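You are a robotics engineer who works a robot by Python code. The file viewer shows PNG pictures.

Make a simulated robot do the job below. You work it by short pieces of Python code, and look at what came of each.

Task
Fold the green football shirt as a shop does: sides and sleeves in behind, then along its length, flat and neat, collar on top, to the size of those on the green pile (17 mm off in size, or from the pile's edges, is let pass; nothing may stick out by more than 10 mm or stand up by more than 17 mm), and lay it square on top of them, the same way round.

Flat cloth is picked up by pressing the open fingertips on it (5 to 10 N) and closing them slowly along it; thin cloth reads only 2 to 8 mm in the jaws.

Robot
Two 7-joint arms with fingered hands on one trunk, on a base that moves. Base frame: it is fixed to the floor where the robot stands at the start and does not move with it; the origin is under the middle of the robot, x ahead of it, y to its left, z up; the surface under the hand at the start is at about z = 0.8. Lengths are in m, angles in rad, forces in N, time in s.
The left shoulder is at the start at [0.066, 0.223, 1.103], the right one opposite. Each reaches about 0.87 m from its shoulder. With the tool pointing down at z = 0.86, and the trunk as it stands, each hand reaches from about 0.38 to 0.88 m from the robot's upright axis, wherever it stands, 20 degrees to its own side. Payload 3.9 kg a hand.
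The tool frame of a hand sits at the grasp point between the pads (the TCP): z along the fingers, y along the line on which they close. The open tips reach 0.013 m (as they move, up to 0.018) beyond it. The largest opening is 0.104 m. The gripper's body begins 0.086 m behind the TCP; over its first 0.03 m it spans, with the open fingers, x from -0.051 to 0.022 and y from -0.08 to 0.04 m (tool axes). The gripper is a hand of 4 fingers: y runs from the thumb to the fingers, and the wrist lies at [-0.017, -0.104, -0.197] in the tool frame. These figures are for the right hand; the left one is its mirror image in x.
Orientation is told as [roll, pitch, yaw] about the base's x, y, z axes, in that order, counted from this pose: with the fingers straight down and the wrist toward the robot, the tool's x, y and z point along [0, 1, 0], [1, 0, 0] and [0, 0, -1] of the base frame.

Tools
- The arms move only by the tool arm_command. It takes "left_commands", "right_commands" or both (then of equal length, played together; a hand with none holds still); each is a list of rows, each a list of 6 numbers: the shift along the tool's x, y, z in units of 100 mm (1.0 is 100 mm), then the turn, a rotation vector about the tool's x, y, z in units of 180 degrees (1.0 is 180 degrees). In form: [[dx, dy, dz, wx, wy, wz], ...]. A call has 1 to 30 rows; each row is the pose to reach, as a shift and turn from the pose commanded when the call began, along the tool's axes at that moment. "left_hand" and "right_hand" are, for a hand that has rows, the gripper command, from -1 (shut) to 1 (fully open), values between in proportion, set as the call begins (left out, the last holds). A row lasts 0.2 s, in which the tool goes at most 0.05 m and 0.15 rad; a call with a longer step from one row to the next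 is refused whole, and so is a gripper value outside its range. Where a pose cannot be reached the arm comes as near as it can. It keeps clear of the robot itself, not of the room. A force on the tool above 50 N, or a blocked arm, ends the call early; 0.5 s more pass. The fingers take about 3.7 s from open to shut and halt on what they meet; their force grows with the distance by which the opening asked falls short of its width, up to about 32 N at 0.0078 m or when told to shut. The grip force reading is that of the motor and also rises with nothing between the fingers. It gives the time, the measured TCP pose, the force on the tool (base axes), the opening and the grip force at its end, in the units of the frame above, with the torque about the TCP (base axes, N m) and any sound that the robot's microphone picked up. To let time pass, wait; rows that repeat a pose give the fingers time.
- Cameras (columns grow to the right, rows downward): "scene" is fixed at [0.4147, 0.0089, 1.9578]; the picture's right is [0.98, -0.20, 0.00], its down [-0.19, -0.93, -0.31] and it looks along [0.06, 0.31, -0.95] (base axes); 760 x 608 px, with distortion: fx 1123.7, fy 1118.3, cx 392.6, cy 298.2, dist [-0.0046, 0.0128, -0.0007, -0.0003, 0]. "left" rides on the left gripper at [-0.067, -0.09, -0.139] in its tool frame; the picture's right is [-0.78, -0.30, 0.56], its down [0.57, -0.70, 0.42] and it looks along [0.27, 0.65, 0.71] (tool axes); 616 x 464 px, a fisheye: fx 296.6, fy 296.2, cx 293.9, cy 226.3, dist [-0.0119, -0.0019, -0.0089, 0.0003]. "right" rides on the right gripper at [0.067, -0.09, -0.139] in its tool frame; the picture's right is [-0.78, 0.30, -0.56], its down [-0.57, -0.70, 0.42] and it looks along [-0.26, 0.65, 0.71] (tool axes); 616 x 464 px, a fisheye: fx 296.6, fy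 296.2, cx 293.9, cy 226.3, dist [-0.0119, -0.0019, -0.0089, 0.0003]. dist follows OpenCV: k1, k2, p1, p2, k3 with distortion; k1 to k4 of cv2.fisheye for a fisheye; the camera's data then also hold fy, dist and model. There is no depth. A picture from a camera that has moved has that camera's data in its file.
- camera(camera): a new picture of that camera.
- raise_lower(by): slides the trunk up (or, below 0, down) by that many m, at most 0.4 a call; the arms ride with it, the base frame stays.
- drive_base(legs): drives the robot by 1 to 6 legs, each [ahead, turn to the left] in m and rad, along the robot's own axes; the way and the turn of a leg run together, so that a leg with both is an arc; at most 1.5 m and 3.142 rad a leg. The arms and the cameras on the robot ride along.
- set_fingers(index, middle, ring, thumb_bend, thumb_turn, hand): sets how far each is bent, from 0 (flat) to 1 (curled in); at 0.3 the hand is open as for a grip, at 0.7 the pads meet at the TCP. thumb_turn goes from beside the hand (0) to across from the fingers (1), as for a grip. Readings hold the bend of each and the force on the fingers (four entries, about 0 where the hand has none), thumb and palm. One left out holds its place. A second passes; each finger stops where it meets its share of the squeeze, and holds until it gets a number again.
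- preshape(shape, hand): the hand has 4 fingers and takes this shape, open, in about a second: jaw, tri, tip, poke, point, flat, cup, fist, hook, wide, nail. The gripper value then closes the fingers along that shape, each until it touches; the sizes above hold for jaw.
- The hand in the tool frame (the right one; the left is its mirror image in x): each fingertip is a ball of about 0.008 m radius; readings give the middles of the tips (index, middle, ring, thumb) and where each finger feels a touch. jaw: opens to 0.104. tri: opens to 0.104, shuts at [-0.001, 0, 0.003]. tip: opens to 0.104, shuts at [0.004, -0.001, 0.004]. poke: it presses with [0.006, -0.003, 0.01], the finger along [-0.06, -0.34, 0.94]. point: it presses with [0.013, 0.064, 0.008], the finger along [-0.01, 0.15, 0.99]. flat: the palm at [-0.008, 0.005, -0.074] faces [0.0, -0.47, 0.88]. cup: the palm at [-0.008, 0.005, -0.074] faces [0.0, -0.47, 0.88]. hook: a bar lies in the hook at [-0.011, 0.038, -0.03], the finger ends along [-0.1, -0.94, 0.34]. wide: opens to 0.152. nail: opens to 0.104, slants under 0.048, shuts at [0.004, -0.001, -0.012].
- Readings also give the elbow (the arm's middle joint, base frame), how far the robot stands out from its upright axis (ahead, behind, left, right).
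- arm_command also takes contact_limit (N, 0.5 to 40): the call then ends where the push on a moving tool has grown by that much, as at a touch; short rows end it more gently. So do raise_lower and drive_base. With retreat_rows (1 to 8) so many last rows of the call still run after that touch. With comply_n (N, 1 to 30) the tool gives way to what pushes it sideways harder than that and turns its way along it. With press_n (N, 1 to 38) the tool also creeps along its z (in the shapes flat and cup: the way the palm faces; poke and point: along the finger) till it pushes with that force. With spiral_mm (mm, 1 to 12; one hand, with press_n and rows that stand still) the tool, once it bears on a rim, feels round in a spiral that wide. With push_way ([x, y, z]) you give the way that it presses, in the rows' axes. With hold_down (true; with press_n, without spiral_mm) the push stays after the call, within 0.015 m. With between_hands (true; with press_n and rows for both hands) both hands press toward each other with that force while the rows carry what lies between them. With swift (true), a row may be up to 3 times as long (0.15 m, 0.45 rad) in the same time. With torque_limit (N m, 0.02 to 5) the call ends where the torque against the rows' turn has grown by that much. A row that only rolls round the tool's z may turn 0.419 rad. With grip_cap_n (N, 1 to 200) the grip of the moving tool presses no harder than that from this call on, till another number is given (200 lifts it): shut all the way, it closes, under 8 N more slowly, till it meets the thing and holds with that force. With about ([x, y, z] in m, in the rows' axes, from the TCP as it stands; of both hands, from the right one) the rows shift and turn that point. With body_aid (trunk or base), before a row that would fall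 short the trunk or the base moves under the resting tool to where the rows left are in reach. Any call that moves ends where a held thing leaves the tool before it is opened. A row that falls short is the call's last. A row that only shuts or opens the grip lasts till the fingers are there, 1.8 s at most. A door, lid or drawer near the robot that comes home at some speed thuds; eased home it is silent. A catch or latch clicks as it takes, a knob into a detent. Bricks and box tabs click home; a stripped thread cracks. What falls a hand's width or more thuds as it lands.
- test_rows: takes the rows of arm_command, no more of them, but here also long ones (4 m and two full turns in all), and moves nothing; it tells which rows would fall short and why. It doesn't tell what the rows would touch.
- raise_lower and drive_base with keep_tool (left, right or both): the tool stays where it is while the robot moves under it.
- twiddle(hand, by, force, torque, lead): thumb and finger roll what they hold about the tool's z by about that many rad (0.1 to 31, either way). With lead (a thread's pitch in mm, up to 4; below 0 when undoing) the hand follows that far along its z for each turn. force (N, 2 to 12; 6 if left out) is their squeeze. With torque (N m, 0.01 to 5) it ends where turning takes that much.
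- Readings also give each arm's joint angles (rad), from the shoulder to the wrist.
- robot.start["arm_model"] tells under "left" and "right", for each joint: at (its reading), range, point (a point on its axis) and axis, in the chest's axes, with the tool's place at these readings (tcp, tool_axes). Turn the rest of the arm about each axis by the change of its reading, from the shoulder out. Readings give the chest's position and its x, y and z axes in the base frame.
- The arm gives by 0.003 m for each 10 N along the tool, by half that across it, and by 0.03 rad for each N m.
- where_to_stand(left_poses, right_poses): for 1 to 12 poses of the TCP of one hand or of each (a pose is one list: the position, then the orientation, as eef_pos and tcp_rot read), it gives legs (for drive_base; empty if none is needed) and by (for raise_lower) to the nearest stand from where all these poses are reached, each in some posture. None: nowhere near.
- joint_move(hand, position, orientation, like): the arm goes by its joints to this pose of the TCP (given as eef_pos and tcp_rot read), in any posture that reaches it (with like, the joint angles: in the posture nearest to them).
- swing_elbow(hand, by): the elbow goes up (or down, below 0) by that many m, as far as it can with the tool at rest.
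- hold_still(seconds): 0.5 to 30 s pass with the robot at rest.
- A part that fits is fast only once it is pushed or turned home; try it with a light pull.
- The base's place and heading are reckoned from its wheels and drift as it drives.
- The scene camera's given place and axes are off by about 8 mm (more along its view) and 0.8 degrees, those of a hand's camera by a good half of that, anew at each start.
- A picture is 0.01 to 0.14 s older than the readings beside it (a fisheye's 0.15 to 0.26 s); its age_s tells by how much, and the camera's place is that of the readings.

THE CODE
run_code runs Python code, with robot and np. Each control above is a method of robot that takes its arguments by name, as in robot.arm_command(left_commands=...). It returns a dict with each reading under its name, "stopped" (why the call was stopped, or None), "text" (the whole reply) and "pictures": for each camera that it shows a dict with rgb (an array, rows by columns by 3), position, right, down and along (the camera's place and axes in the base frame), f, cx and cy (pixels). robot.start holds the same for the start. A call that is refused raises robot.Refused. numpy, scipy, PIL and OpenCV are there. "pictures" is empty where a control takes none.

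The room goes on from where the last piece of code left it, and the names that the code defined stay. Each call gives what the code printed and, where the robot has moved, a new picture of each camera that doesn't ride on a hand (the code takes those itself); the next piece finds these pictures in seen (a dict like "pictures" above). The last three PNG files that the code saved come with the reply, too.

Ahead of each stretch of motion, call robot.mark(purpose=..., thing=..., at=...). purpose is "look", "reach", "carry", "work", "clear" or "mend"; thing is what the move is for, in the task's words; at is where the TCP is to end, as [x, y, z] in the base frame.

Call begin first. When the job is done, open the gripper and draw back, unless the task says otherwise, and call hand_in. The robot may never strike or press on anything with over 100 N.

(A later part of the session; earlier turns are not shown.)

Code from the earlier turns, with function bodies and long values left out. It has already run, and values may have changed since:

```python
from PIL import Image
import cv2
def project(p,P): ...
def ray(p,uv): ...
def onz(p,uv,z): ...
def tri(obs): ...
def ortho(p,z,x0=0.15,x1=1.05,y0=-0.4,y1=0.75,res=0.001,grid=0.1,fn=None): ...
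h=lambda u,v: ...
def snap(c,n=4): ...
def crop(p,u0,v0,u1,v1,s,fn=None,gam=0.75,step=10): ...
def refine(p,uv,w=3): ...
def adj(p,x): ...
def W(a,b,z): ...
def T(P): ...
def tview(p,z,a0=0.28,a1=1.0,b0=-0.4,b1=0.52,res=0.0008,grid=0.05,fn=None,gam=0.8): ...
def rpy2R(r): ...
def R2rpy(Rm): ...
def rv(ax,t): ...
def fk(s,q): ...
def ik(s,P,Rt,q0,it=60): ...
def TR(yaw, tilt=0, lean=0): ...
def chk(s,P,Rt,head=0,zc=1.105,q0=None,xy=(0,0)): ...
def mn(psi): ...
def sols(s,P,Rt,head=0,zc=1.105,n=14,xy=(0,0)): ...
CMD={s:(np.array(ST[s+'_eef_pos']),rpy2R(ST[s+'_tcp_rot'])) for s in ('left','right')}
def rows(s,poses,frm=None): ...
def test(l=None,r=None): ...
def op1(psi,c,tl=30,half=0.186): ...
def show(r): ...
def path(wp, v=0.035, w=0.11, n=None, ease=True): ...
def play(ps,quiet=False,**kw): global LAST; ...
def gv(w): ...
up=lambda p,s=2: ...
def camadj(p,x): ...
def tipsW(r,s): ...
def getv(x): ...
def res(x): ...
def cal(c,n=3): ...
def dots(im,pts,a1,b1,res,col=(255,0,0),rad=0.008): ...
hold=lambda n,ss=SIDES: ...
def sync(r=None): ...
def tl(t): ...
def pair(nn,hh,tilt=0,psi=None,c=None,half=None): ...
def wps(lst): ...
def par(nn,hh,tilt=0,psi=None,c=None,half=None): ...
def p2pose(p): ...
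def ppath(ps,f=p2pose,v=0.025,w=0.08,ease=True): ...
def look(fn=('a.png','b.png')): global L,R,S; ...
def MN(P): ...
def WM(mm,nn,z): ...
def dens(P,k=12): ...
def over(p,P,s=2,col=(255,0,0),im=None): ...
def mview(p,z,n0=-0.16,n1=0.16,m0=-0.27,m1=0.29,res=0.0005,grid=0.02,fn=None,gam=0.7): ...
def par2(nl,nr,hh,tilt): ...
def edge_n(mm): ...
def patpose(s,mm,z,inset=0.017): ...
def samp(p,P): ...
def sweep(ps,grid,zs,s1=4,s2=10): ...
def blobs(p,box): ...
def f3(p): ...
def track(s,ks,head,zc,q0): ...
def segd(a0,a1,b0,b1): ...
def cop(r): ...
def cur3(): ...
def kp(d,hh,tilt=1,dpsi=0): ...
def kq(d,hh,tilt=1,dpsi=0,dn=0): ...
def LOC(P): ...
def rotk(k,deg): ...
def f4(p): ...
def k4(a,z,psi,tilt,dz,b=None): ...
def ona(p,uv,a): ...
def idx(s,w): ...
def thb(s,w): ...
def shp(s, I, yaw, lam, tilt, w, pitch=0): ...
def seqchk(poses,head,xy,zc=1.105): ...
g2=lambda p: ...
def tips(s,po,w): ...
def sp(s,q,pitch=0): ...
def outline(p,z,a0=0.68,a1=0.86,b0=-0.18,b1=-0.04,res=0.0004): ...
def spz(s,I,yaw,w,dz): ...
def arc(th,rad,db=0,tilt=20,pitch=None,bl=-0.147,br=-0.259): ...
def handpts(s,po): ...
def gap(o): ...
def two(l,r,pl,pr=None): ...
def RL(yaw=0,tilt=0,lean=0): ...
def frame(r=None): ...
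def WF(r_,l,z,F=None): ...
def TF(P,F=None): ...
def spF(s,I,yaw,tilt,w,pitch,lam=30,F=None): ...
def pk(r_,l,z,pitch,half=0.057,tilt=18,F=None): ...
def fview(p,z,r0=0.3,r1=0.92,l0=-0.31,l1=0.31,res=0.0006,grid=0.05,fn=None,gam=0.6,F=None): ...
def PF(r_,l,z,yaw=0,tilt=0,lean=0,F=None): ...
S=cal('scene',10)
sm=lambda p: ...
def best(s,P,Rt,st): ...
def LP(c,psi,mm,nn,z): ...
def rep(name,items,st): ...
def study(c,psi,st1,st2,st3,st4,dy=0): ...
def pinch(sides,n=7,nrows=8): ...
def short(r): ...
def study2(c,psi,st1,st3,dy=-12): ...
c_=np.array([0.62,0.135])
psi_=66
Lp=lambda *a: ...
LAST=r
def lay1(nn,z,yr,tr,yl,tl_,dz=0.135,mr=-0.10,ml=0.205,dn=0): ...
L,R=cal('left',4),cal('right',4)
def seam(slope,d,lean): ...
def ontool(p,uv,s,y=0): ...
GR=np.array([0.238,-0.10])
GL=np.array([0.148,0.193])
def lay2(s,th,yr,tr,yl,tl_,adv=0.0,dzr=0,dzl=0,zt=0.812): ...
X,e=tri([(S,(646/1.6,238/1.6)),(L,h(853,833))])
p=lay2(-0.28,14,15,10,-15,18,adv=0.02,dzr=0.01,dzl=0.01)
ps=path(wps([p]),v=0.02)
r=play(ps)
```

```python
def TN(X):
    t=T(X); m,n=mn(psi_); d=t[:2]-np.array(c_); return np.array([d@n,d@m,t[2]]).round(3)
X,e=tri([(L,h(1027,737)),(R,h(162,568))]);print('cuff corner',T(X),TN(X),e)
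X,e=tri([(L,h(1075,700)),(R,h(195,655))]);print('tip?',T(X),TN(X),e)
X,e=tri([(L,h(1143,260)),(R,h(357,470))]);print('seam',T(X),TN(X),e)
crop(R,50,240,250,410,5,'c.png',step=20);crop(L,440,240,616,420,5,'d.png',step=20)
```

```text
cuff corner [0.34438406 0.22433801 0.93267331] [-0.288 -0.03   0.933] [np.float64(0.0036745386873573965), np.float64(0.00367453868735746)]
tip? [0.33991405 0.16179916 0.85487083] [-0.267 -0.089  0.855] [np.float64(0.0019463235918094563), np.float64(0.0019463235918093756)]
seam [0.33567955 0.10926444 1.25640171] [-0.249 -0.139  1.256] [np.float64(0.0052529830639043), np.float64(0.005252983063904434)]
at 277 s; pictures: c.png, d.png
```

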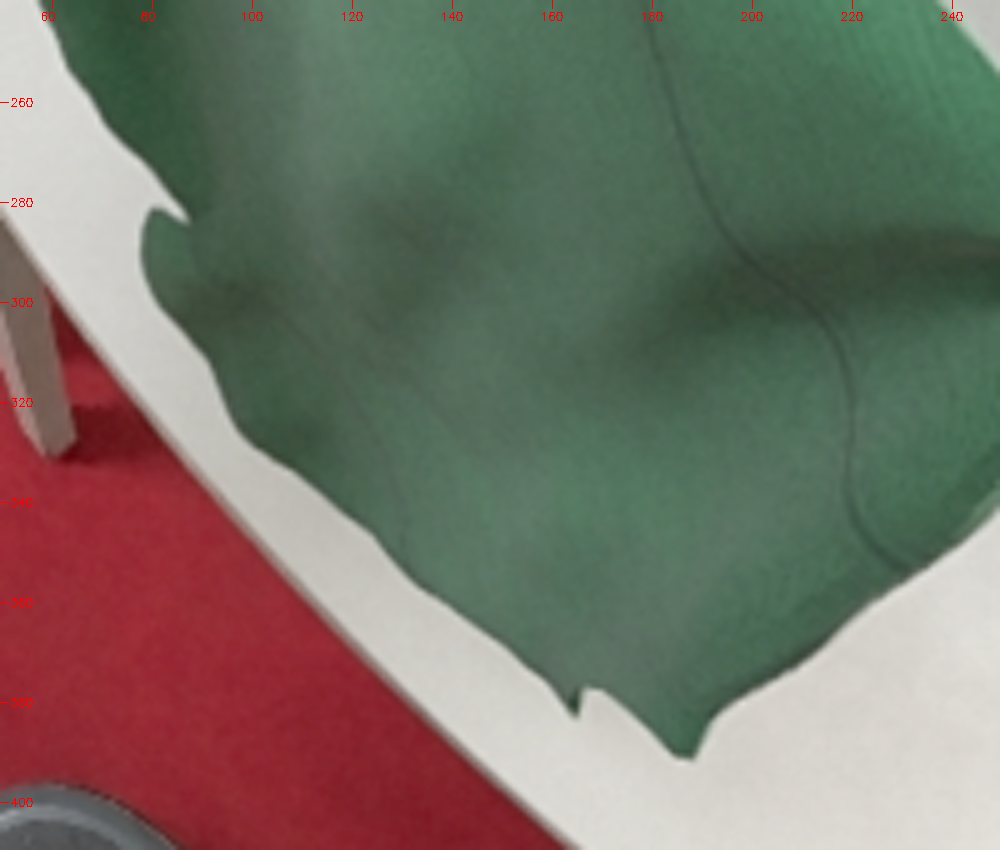

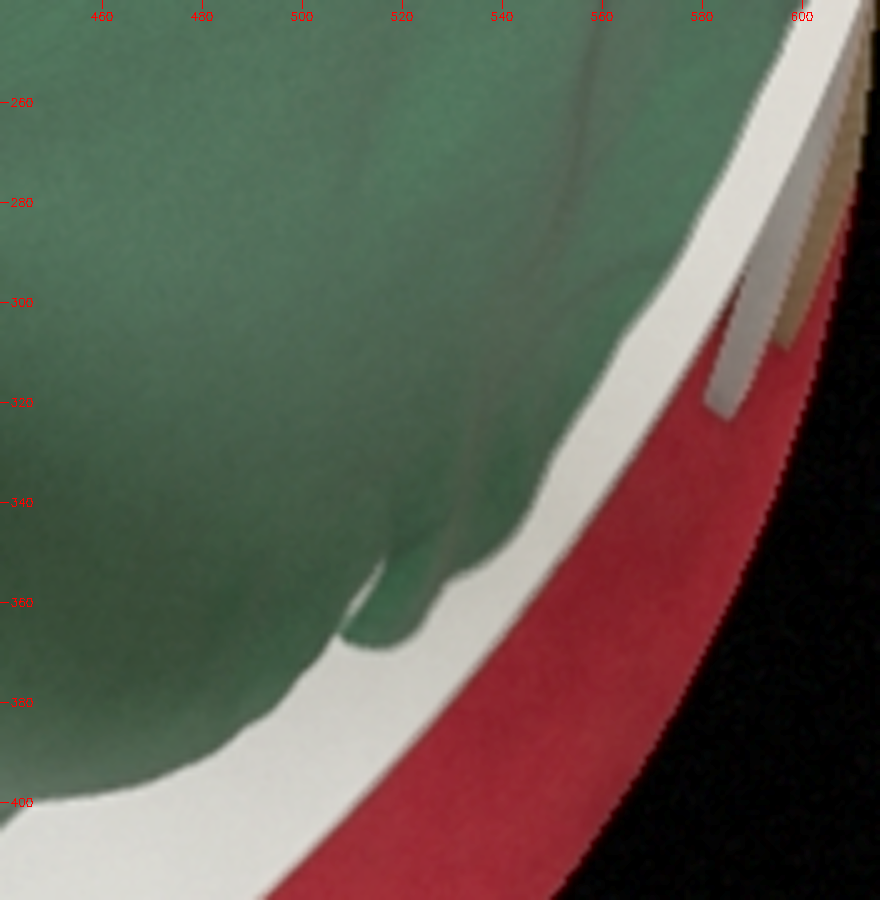

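```python
seq=[lay2(-0.27,14,15,10,-15,18,adv=0.025,dzr=-0.025,dzl=-0.02),
     lay2(-0.225,11,12,12,-17,18,adv=0.03,dzr=-0.03,dzl=-0.02),
     lay2(-0.19,6,10,14,-20,20,adv=0.03,dzr=-0.03,dzl=-0.015),
     lay2(-0.178,2,8,15,-24,22,adv=0.03,dzr=-0.03,dzl=-0.01)]
for p in seq: print(T(p['right'][0]).round(3),T(p['left'][0]).round(3),np.linalg.norm(p['right'][0]-p['left'][0]).round(3))
ps=path(wps(seq),v=0.018)
t=test(ps['left'],ps['right']);print(len(ps['left']),t[:200])
if t.startswith('every'):
    robot.mark(purpose='carry',thing='green football shirt',at=list(seq[-1]['right'][0]))
    r=play(ps); short(r)
    look()
```

```text
[0.352 0.025 1.264] [0.405 0.327 1.252] 0.306
[0.398 0.039 1.222] [0.466 0.336 1.199] 0.306
[0.429 0.066 1.198] [0.522 0.352 1.154] 0.304
[0.442 0.09  1.194] [0.553 0.364 1.135] 0.302
17 every row is in reach
left fingertips at the last pose, as now bent (base frame): [[0.465, 0.469, 1.132], [0.463, 0.488, 1.13], [0.467, 0.505, 1.134], [0.453, 0.477, 1.129]]
right fingertips at the la
t 280.9 stopped None
left [0.5534 0.3651 1.1343] rot [ -0.2 -22.  -11.3] F [0.0, -0.4, 0.1] w 0.0 g 32.4 ff [0.0, 0.1, 0.0, 0.0, 0.0, 0.0]
right [0.4424 0.0916 1.1943] rot [  0.1 -15.2  20.6] F [0.2, -0.1, -0.3] w 0.0 g 32.1 ff [0.0, 0.0, 0.0, 0.0, 0.1, 0.0]
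[] None
at 282 s; pictures: scene, a.png, b.png
```

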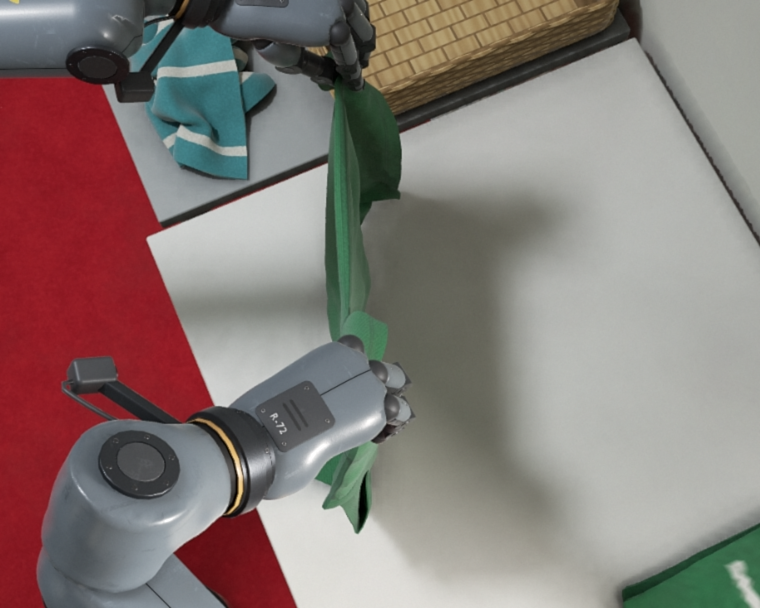

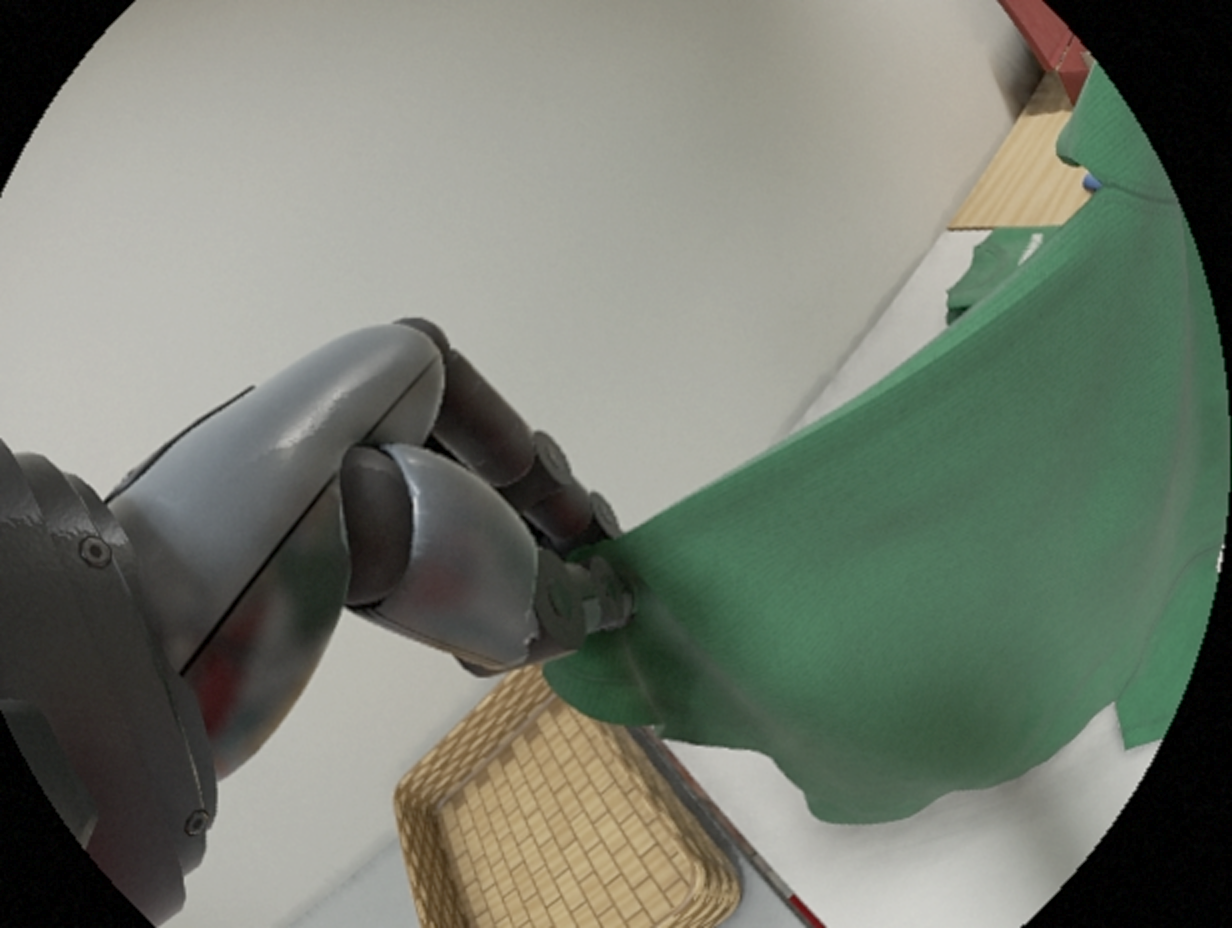

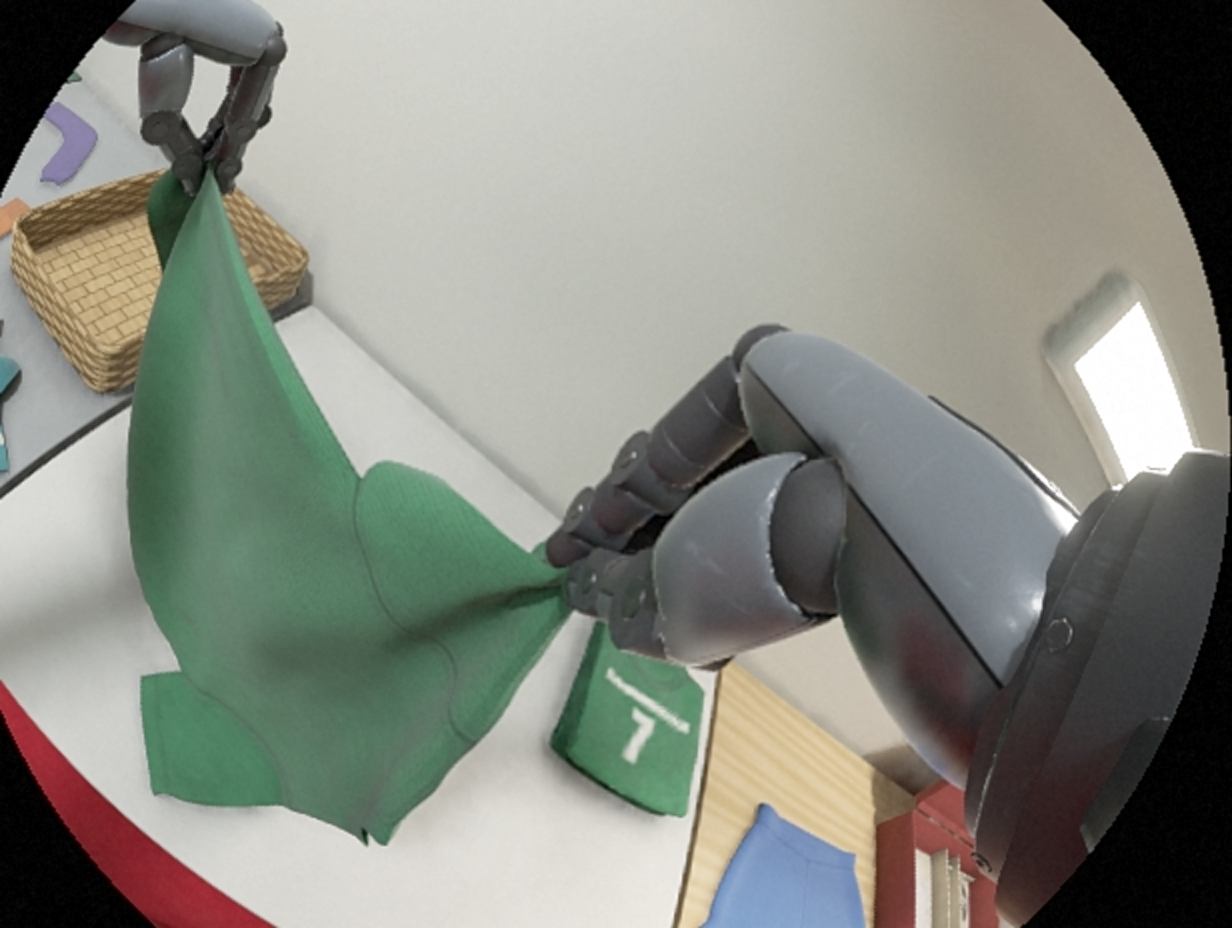

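```python
crop(S,300,70,440,270,5,'c.png',step=20,gam=0.55);crop(L,310,320,500,430,6,'d.png',step=20,gam=0.55)
for uv in [h(141,676),h(153,793),h(180,672),h(280,805)]:
    print(TN(onz(R,np.array(uv),0.808)))
print(TN(onz(S,np.array([400,198.]),0.808)),TN(onz(S,np.array([400,198.]),0.84)))
```

```text
[-0.217  0.02   0.808]
[-0.256 -0.067  0.808]
[-0.182  0.011  0.808]
[-0.163 -0.12   0.808]
[-0.114  0.209  0.808] [-0.114  0.195  0.84 ]
at 282 s; pictures: c.png, d.png
```

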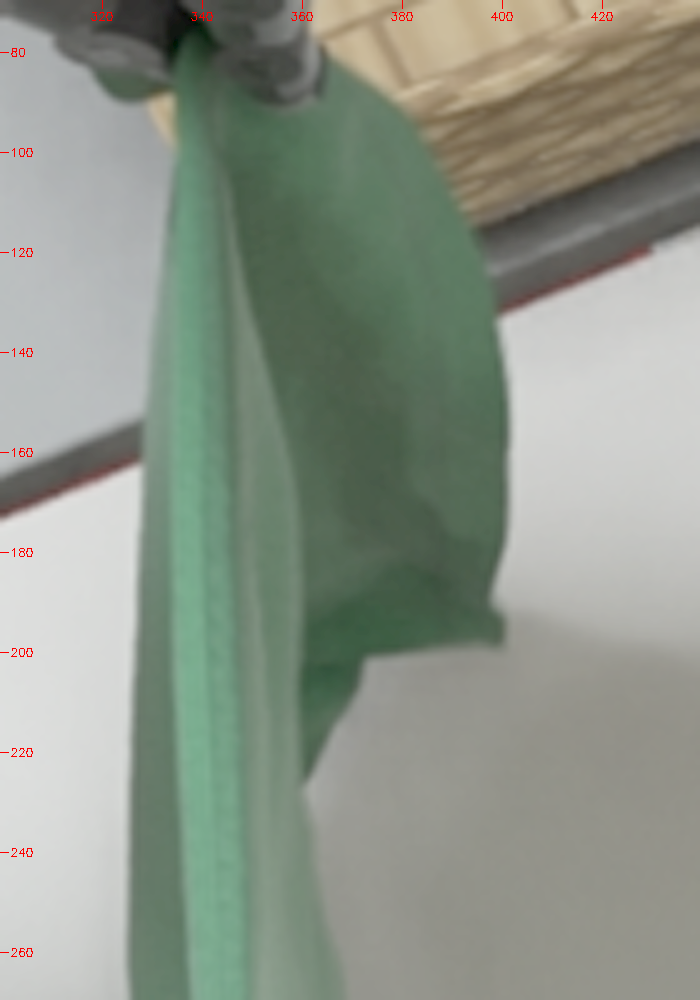

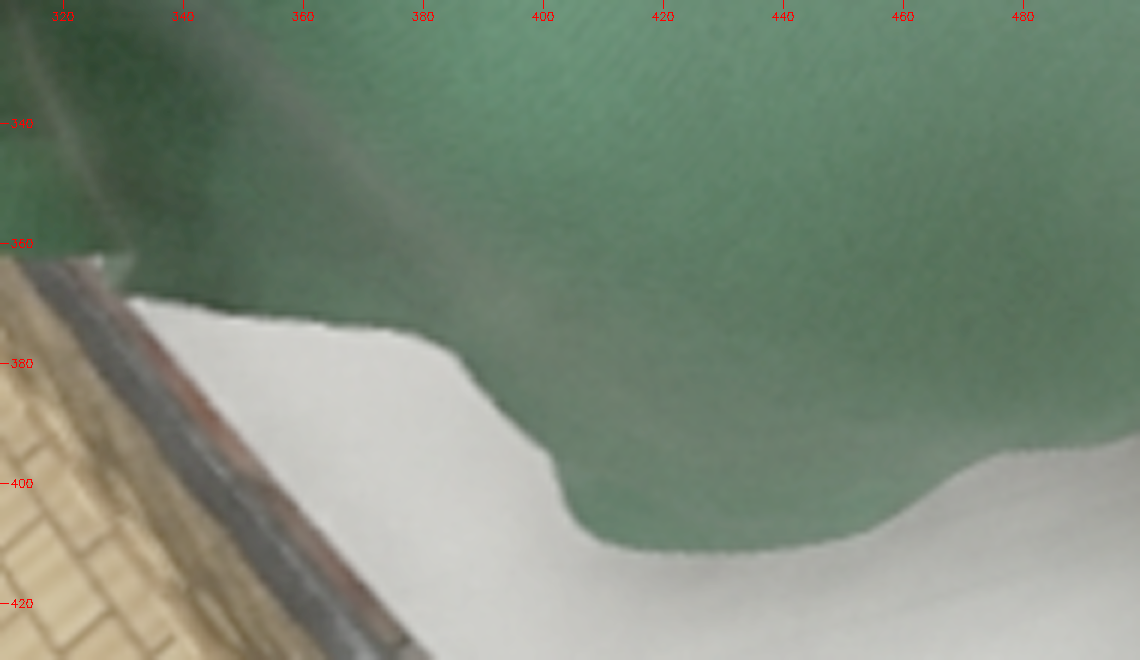

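```python
def tt(name,*obs):
    X,e=tri([(p,np.array(uv,float)) for p,uv in obs]); print(name,TN(X),np.round(e,4)); return X
A1=tt('up armpit',(R,h(358,477)),(L,h(1103,191)))
A2=tt('low armpit',(R,h(180,672)),(L,h(1115,703)))
A3=tt('low cuff',(R,h(141,676)),(L,h(1127,749)))
A4=tt('hem corner',(S,(400,198)),(L,(332,368)))
A4b=tt('hem corner b',(S,(400,198)),(L,(331,361)))
A5=tt('collar a',(S,(358,533)),(R,h(385,845)))
A6=tt('collar b',(S,(325,507)),(R,h(366,845)))
A7=tt('up seam top',(S,(325,507)),(R,h(472,742)))
print(TN(CMD['right'][0]),TN(CMD['left'][0]))
crop(S,290,420,420,550,7,'c.png',step=20,gam=0.7);crop(R,120,340,270,440,7,'d.png',step=20,gam=0.6)
```

```text
up armpit [-0.152 -0.029  1.134] [0.0003 0.0003]
low armpit [-0.185  0.008  0.82 ] [0.0005 0.0005]
low cuff [-0.219  0.017  0.818] [0.0008 0.0008]
hem corner [-0.121  0.191  0.982] [0.0528 0.0528]
hem corner b [-0.12   0.185  0.992] [0.0521 0.0521]
collar a [-0.152 -0.175  0.938] [0.0008 0.0008]
collar b [-0.18  -0.16   0.991] [0.0006 0.0006]
up seam top [-0.165 -0.156  1.109] [0.0204 0.0204]
[-0.144 -0.113  1.194] [-0.154  0.182  1.135]
at 282 s; pictures: c.png, d.png
```

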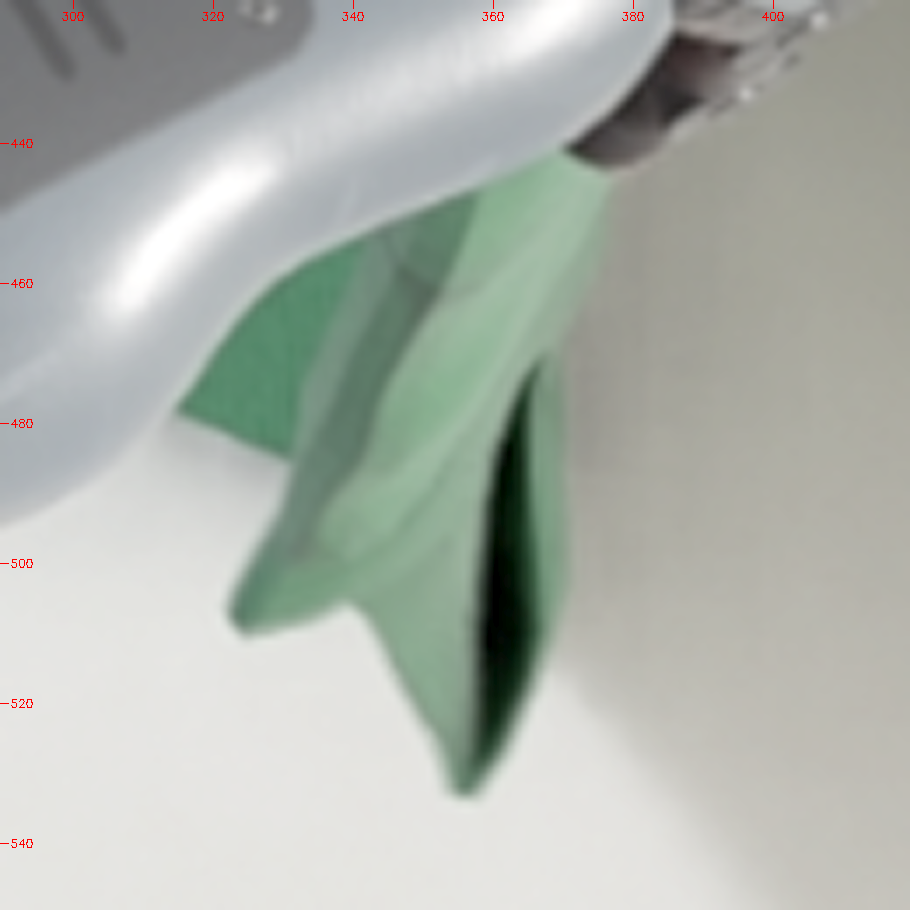

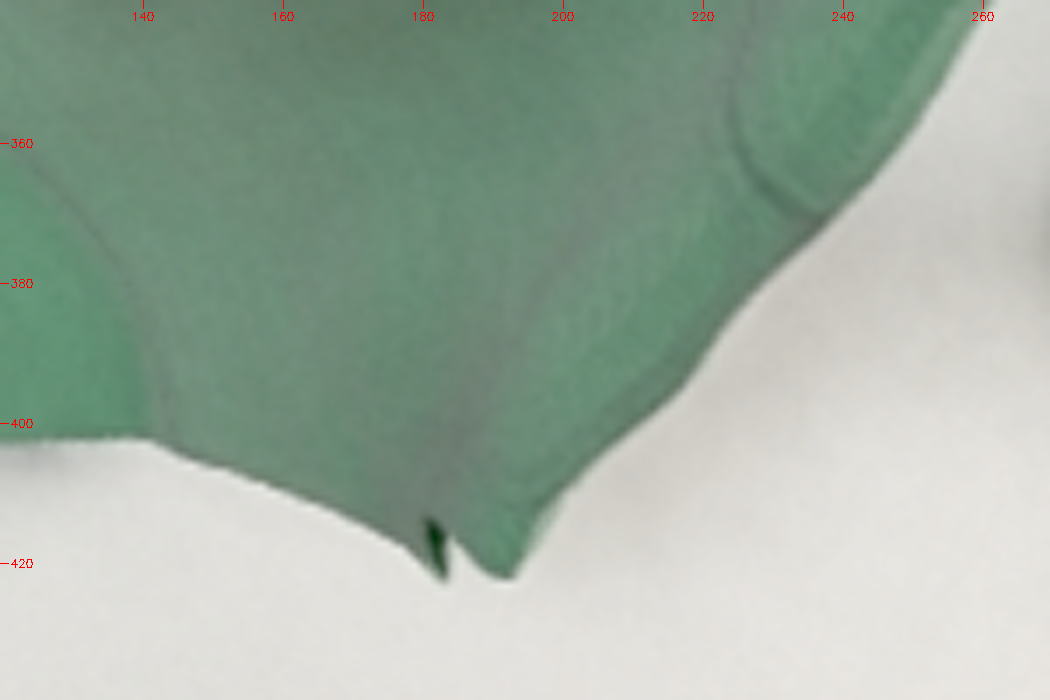

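```python
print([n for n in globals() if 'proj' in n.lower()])
for uv in [(400,198),(372,201),(360,226),(401,160),(392,105)]:
    print(uv,[(z,proj(L,onz(S,np.array(uv,float),z)).round(0).tolist()) for z in (0.808,0.83,0.86,0.9,0.95,1.0,1.05,1.1)])
for uv in [(408,410),(430,411),(450,409),(402,395),(385,377),(475,395)]:
    print(uv,TN(onz(L,np.array(uv,float),0.808)),TN(onz(L,np.array(uv,float),0.83)))
```

```text
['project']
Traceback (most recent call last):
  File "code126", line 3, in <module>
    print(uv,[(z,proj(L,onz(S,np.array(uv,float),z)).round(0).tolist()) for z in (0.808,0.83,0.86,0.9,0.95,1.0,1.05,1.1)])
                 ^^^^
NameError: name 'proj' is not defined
at 282 s; pictures: none, as the robot has not moved
```

```python
for uv in [(400,198),(372,201),(360,226),(401,160),(392,105)]:
    print(uv,[(z,np.round(project(L,onz(S,np.array(uv,float),z))).ravel().tolist()) for z in (0.808,0.83,0.86,0.9,0.95,1.0,1.05,1.1)])
for uv in [(408,410),(430,411),(450,409),(402,395),(385,377),(475,395)]:
    print(uv,TN(onz(L,np.array(uv,float),0.808)),TN(onz(L,np.array(uv,float),0.83)))
```

```text
(400, 198) [(0.808, [418.0, 393.0]), (0.83, [419.0, 387.0]), (0.86, [421.0, 377.0]), (0.9, [423.0, 361.0]), (0.95, [426.0, 335.0]), (1.0, [428.0, 302.0]), (1.05, [430.0, 258.0]), (1.1, [429.0, 201.0])]
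(372, 201) [(0.808, [426.0, 410.0]), (0.83, [428.0, 403.0]), (0.86, [430.0, 394.0]), (0.9, [433.0, 378.0]), (0.95, [437.0, 353.0]), (1.0, [442.0, 320.0]), (1.05, [446.0, 275.0]), (1.1, [447.0, 214.0])]
(360, 226) [(0.808, [448.0, 407.0]), (0.83, [450.0, 401.0]), (0.86, [453.0, 391.0]), (0.9, [458.0, 374.0]), (0.95, [464.0, 348.0]), (1.0, [470.0, 313.0]), (1.05, [477.0, 266.0]), (1.1, [480.0, 201.0])]
(401, 160) [(0.808, [391.0, 406.0]), (0.83, [391.0, 400.0]), (0.86, [392.0, 391.0]), (0.9, [392.0, 376.0]), (0.95, [393.0, 353.0]), (1.0, [394.0, 323.0]), (1.05, [393.0, 282.0]), (1.1, [390.0, 227.0])]
(392, 105) [(0.808, [353.0, 427.0]), (0.83, [352.0, 422.0]), (0.86, [351.0, 414.0]), (0.9, [350.0, 402.0]), (0.95, [348.0, 383.0]), (1.0, [345.0, 357.0]), (1.05, [341.0, 321.0]), (1.1, [335.0, 272.0])]
(408, 410) [-0.132  0.231  0.808] [-0.14   0.225  0.83 ]
(430, 411) [-0.15   0.201  0.808] [-0.157  0.197  0.83 ]
(450, 409) [-0.162  0.173  0.808] [-0.168  0.17   0.83 ]
(402, 395) [-0.103  0.233  0.808] [-0.113  0.227  0.83 ]
(385, 377) [-0.059  0.251  0.808] [-0.071  0.244  0.83 ]
(475, 395) [-0.162  0.134  0.808] [-0.168  0.133  0.83 ]
at 282 s; pictures: none, as the robot has not moved
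```

```python
p={'right':(Lp(-0.108,-0.144,1.243),TR(8,15)),'left':(Lp(0.187,-0.154,1.148),TR(-10,20))}
print(np.linalg.norm(p['right'][0]-p['left'][0]))
ps=path(wps([p]),v=0.012,w=0.07)
t=test(ps['left'],ps['right']);print(len(ps['left']),t[:100])
if t.startswith('every'):
    robot.mark(purpose='work',thing='green football shirt',at=list(p['right'][0]))
    r=play(ps); short(r)
    look()
    crop(S,280,60,440,270,5,'c.png',step=20,gam=0.55)
```

```text
0.3100806346742731
6 every row is in reach
left fingertips at the last pose, as now bent (base frame): [[0.469, 0.475, 1.
t 283.5 stopped None
left [0.5555 0.3695 1.1479] rot [  0.1 -20.2   2.7] F [0.3, -0.3, 0.2] w 0.0 g 32.1 ff [0.0, 0.0, 0.0, 0.0, 0.0, 0.1]
right [0.445  0.0961 1.2429] rot [  0.2 -15.2  20.6] F [0.1, 0.0, -0.4] w 0.0 g 31.6 ff [0.1, 0.0, 0.1, 0.1, 0.1, 0.0]
[] None
at 284 s; pictures: scene, a.png, b.png, c.png
```

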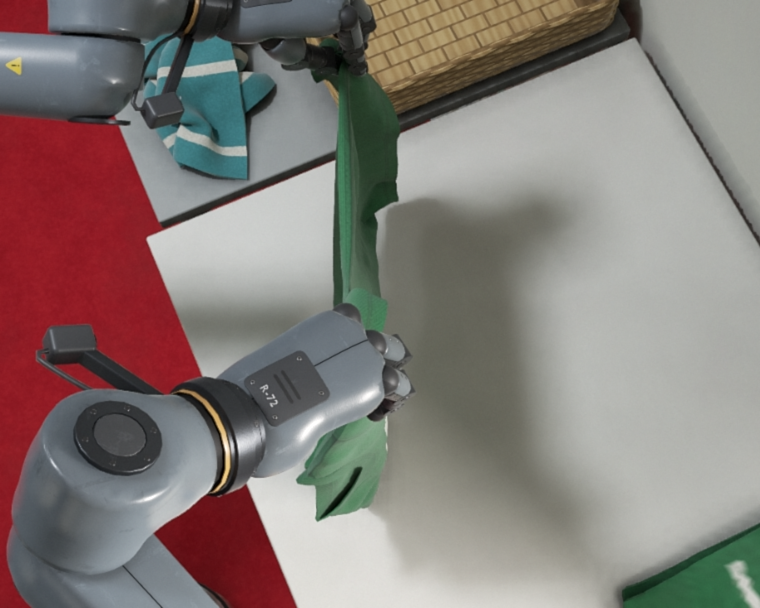

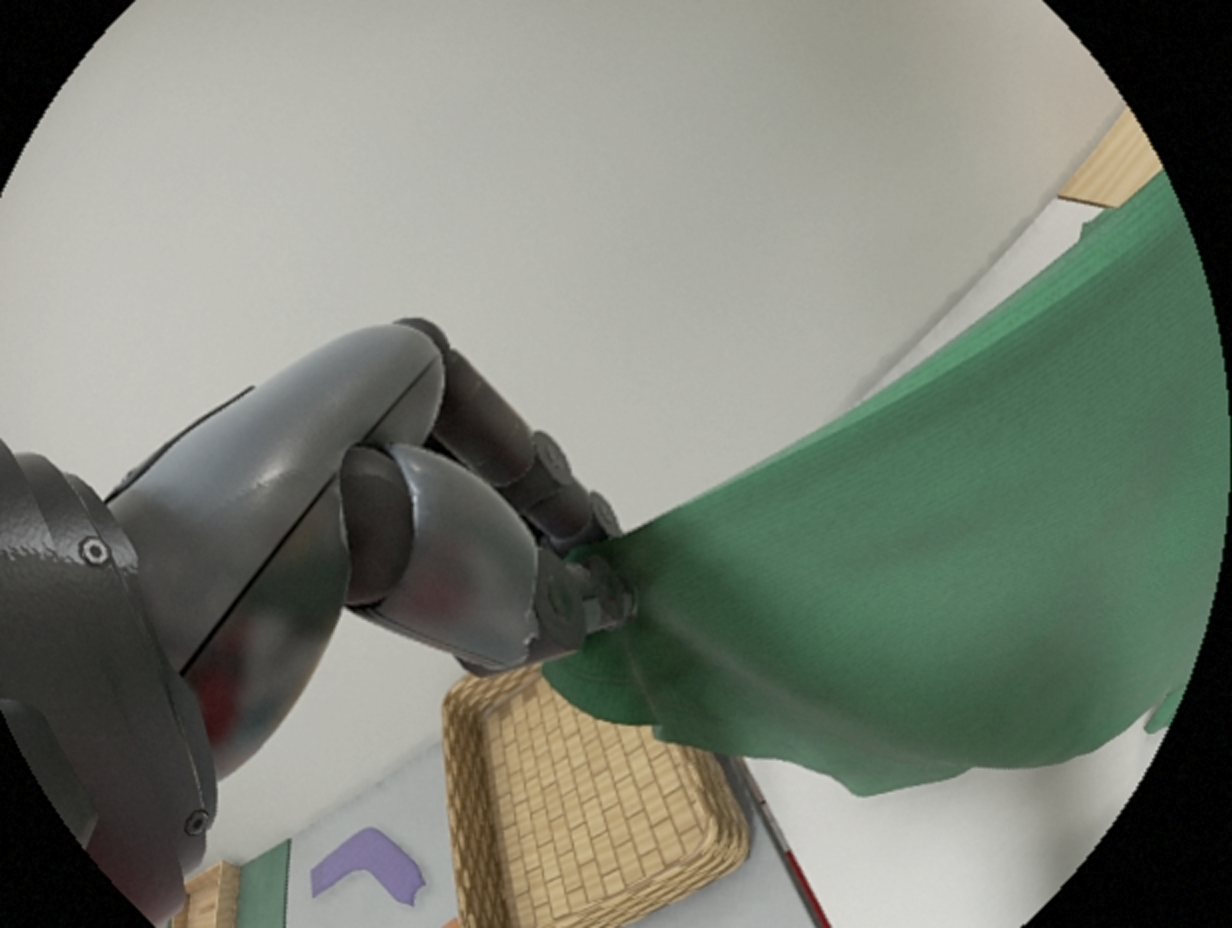

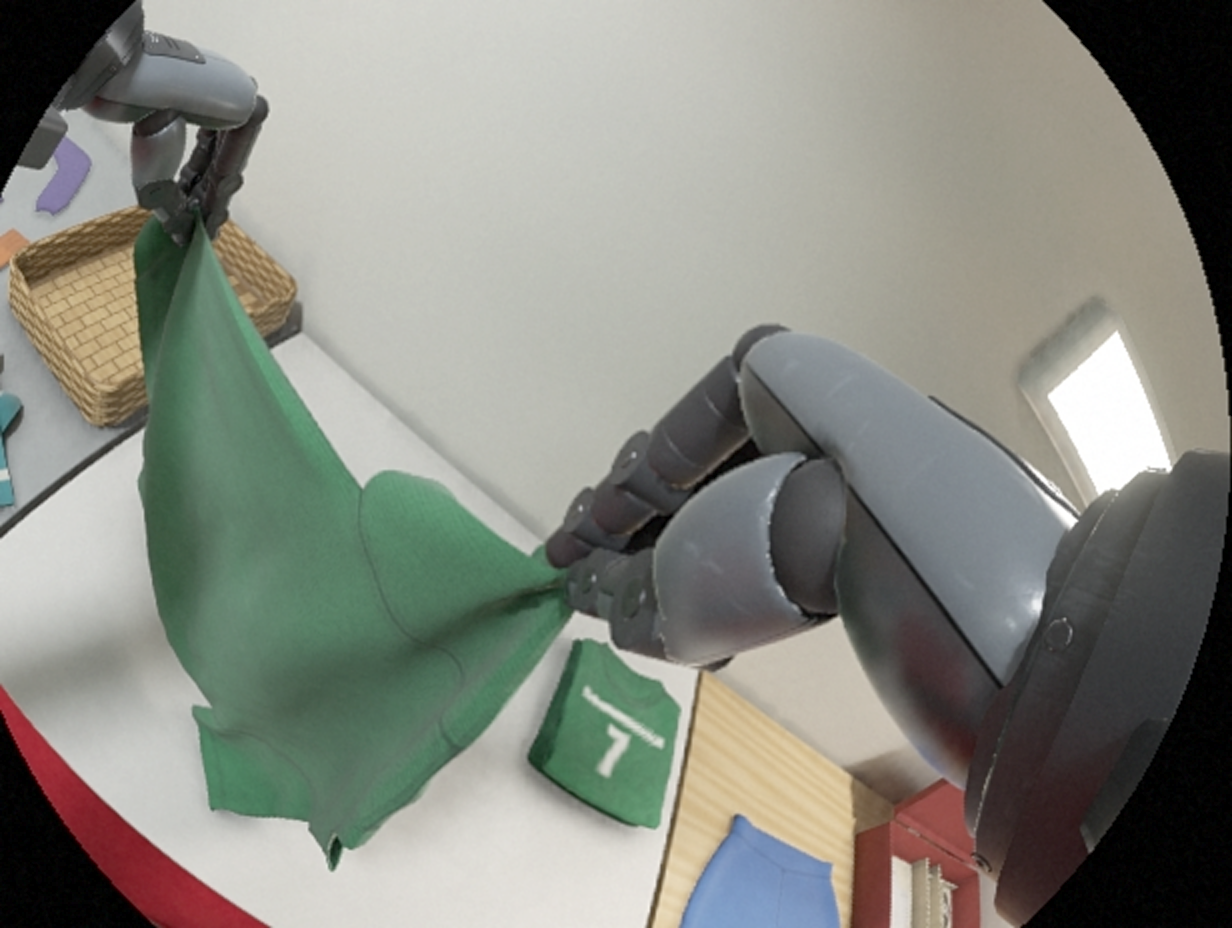

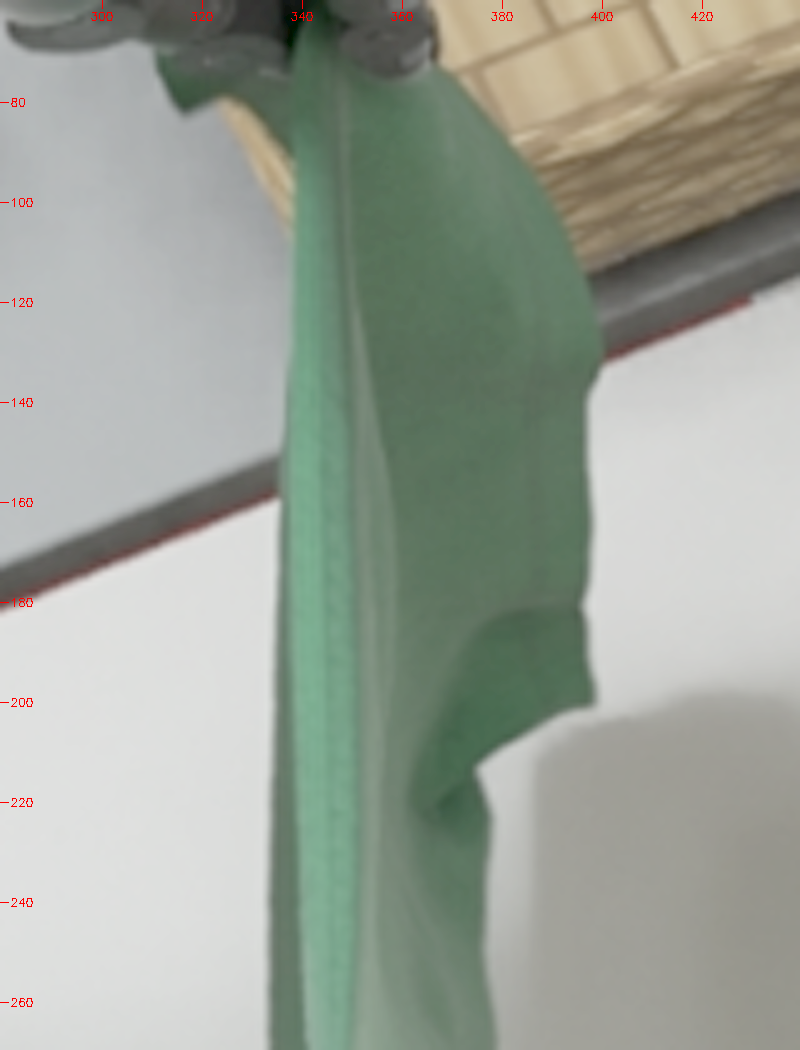

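```python
A4=tt('hem corner',(S,(398,200)),(L,h(862,796)))
A1=tt('up armpit',(R,h(362,488)),(L,h(1190,160)))
A2=tt('low armpit',(R,h(212,709)),(L,h(1147,711)))
A3=tt('low cuff',(R,h(192,706)),(L,h(1148,734)))
A5=tt('tip',(S,(297,480)),(R,h(211,809)))
print(TN(onz(R,np.array(h(211,809)),0.808)))
A5=tt('collar a',(S,(317,520)),(R,h(333,869)))
```

```text
hem corner [-0.119  0.227  0.746] [0.0055 0.0055]
up armpit [-0.147 -0.024  1.173] [0.0013 0.0013]
low armpit [-0.165 -0.015  0.819] [0.0014 0.0014]
low cuff [-0.183 -0.008  0.832] [0.0014 0.0014]
tip [-0.217 -0.098  0.808] [0.0095 0.0095]
[-0.212 -0.09   0.808]
collar a [-0.187 -0.167  0.967] [0.0011 0.0011]
at 284 s; pictures: none, as the robot has not moved
```

```python
seq=[{'right':(Lp(-0.110,-0.125,1.228),TR(8,15)),'left':(Lp(0.185,-0.130,1.133),TR(-10,20))},
     {'right':(Lp(-0.113,-0.088,1.185),TR(6,16)),'left':(Lp(0.182,-0.085,1.100),TR(-12,21))}]
ps=path(wps(seq),v=0.014,w=0.07)
t=test(ps['left'],ps['right']);print(len(ps['left']),t[:100])
if t.startswith('every'):
    robot.mark(purpose='carry',thing='green football shirt',at=list(seq[-1]['right'][0]))
    r=play(ps); short(r)
    look()
    crop(S,330,90,490,300,5,'c.png',step=20,gam=0.55)
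```

```text
8 every row is in reach
left fingertips at the last pose, as now bent (base frame): [[0.535, 0.456, 1.
t 286.8 stopped None
left [0.6164 0.3362 1.0994] rot [  0.1 -21.3   0.8] F [0.1, -0.3, 0.3] w 0.0 g 31.8 ff [0.0, 0.0, 0.0, 0.0, 0.1, 0.0]
right [0.4941 0.0685 1.1857] rot [  0.1 -16.   18.5] F [0.1, 0.1, -0.5] w 0.0 g 32.3 ff [0.1, 0.0, 0.0, 0.0, 0.1, 0.0]
[] None
at 288 s; pictures: scene, a.png, b.png, c.png
```

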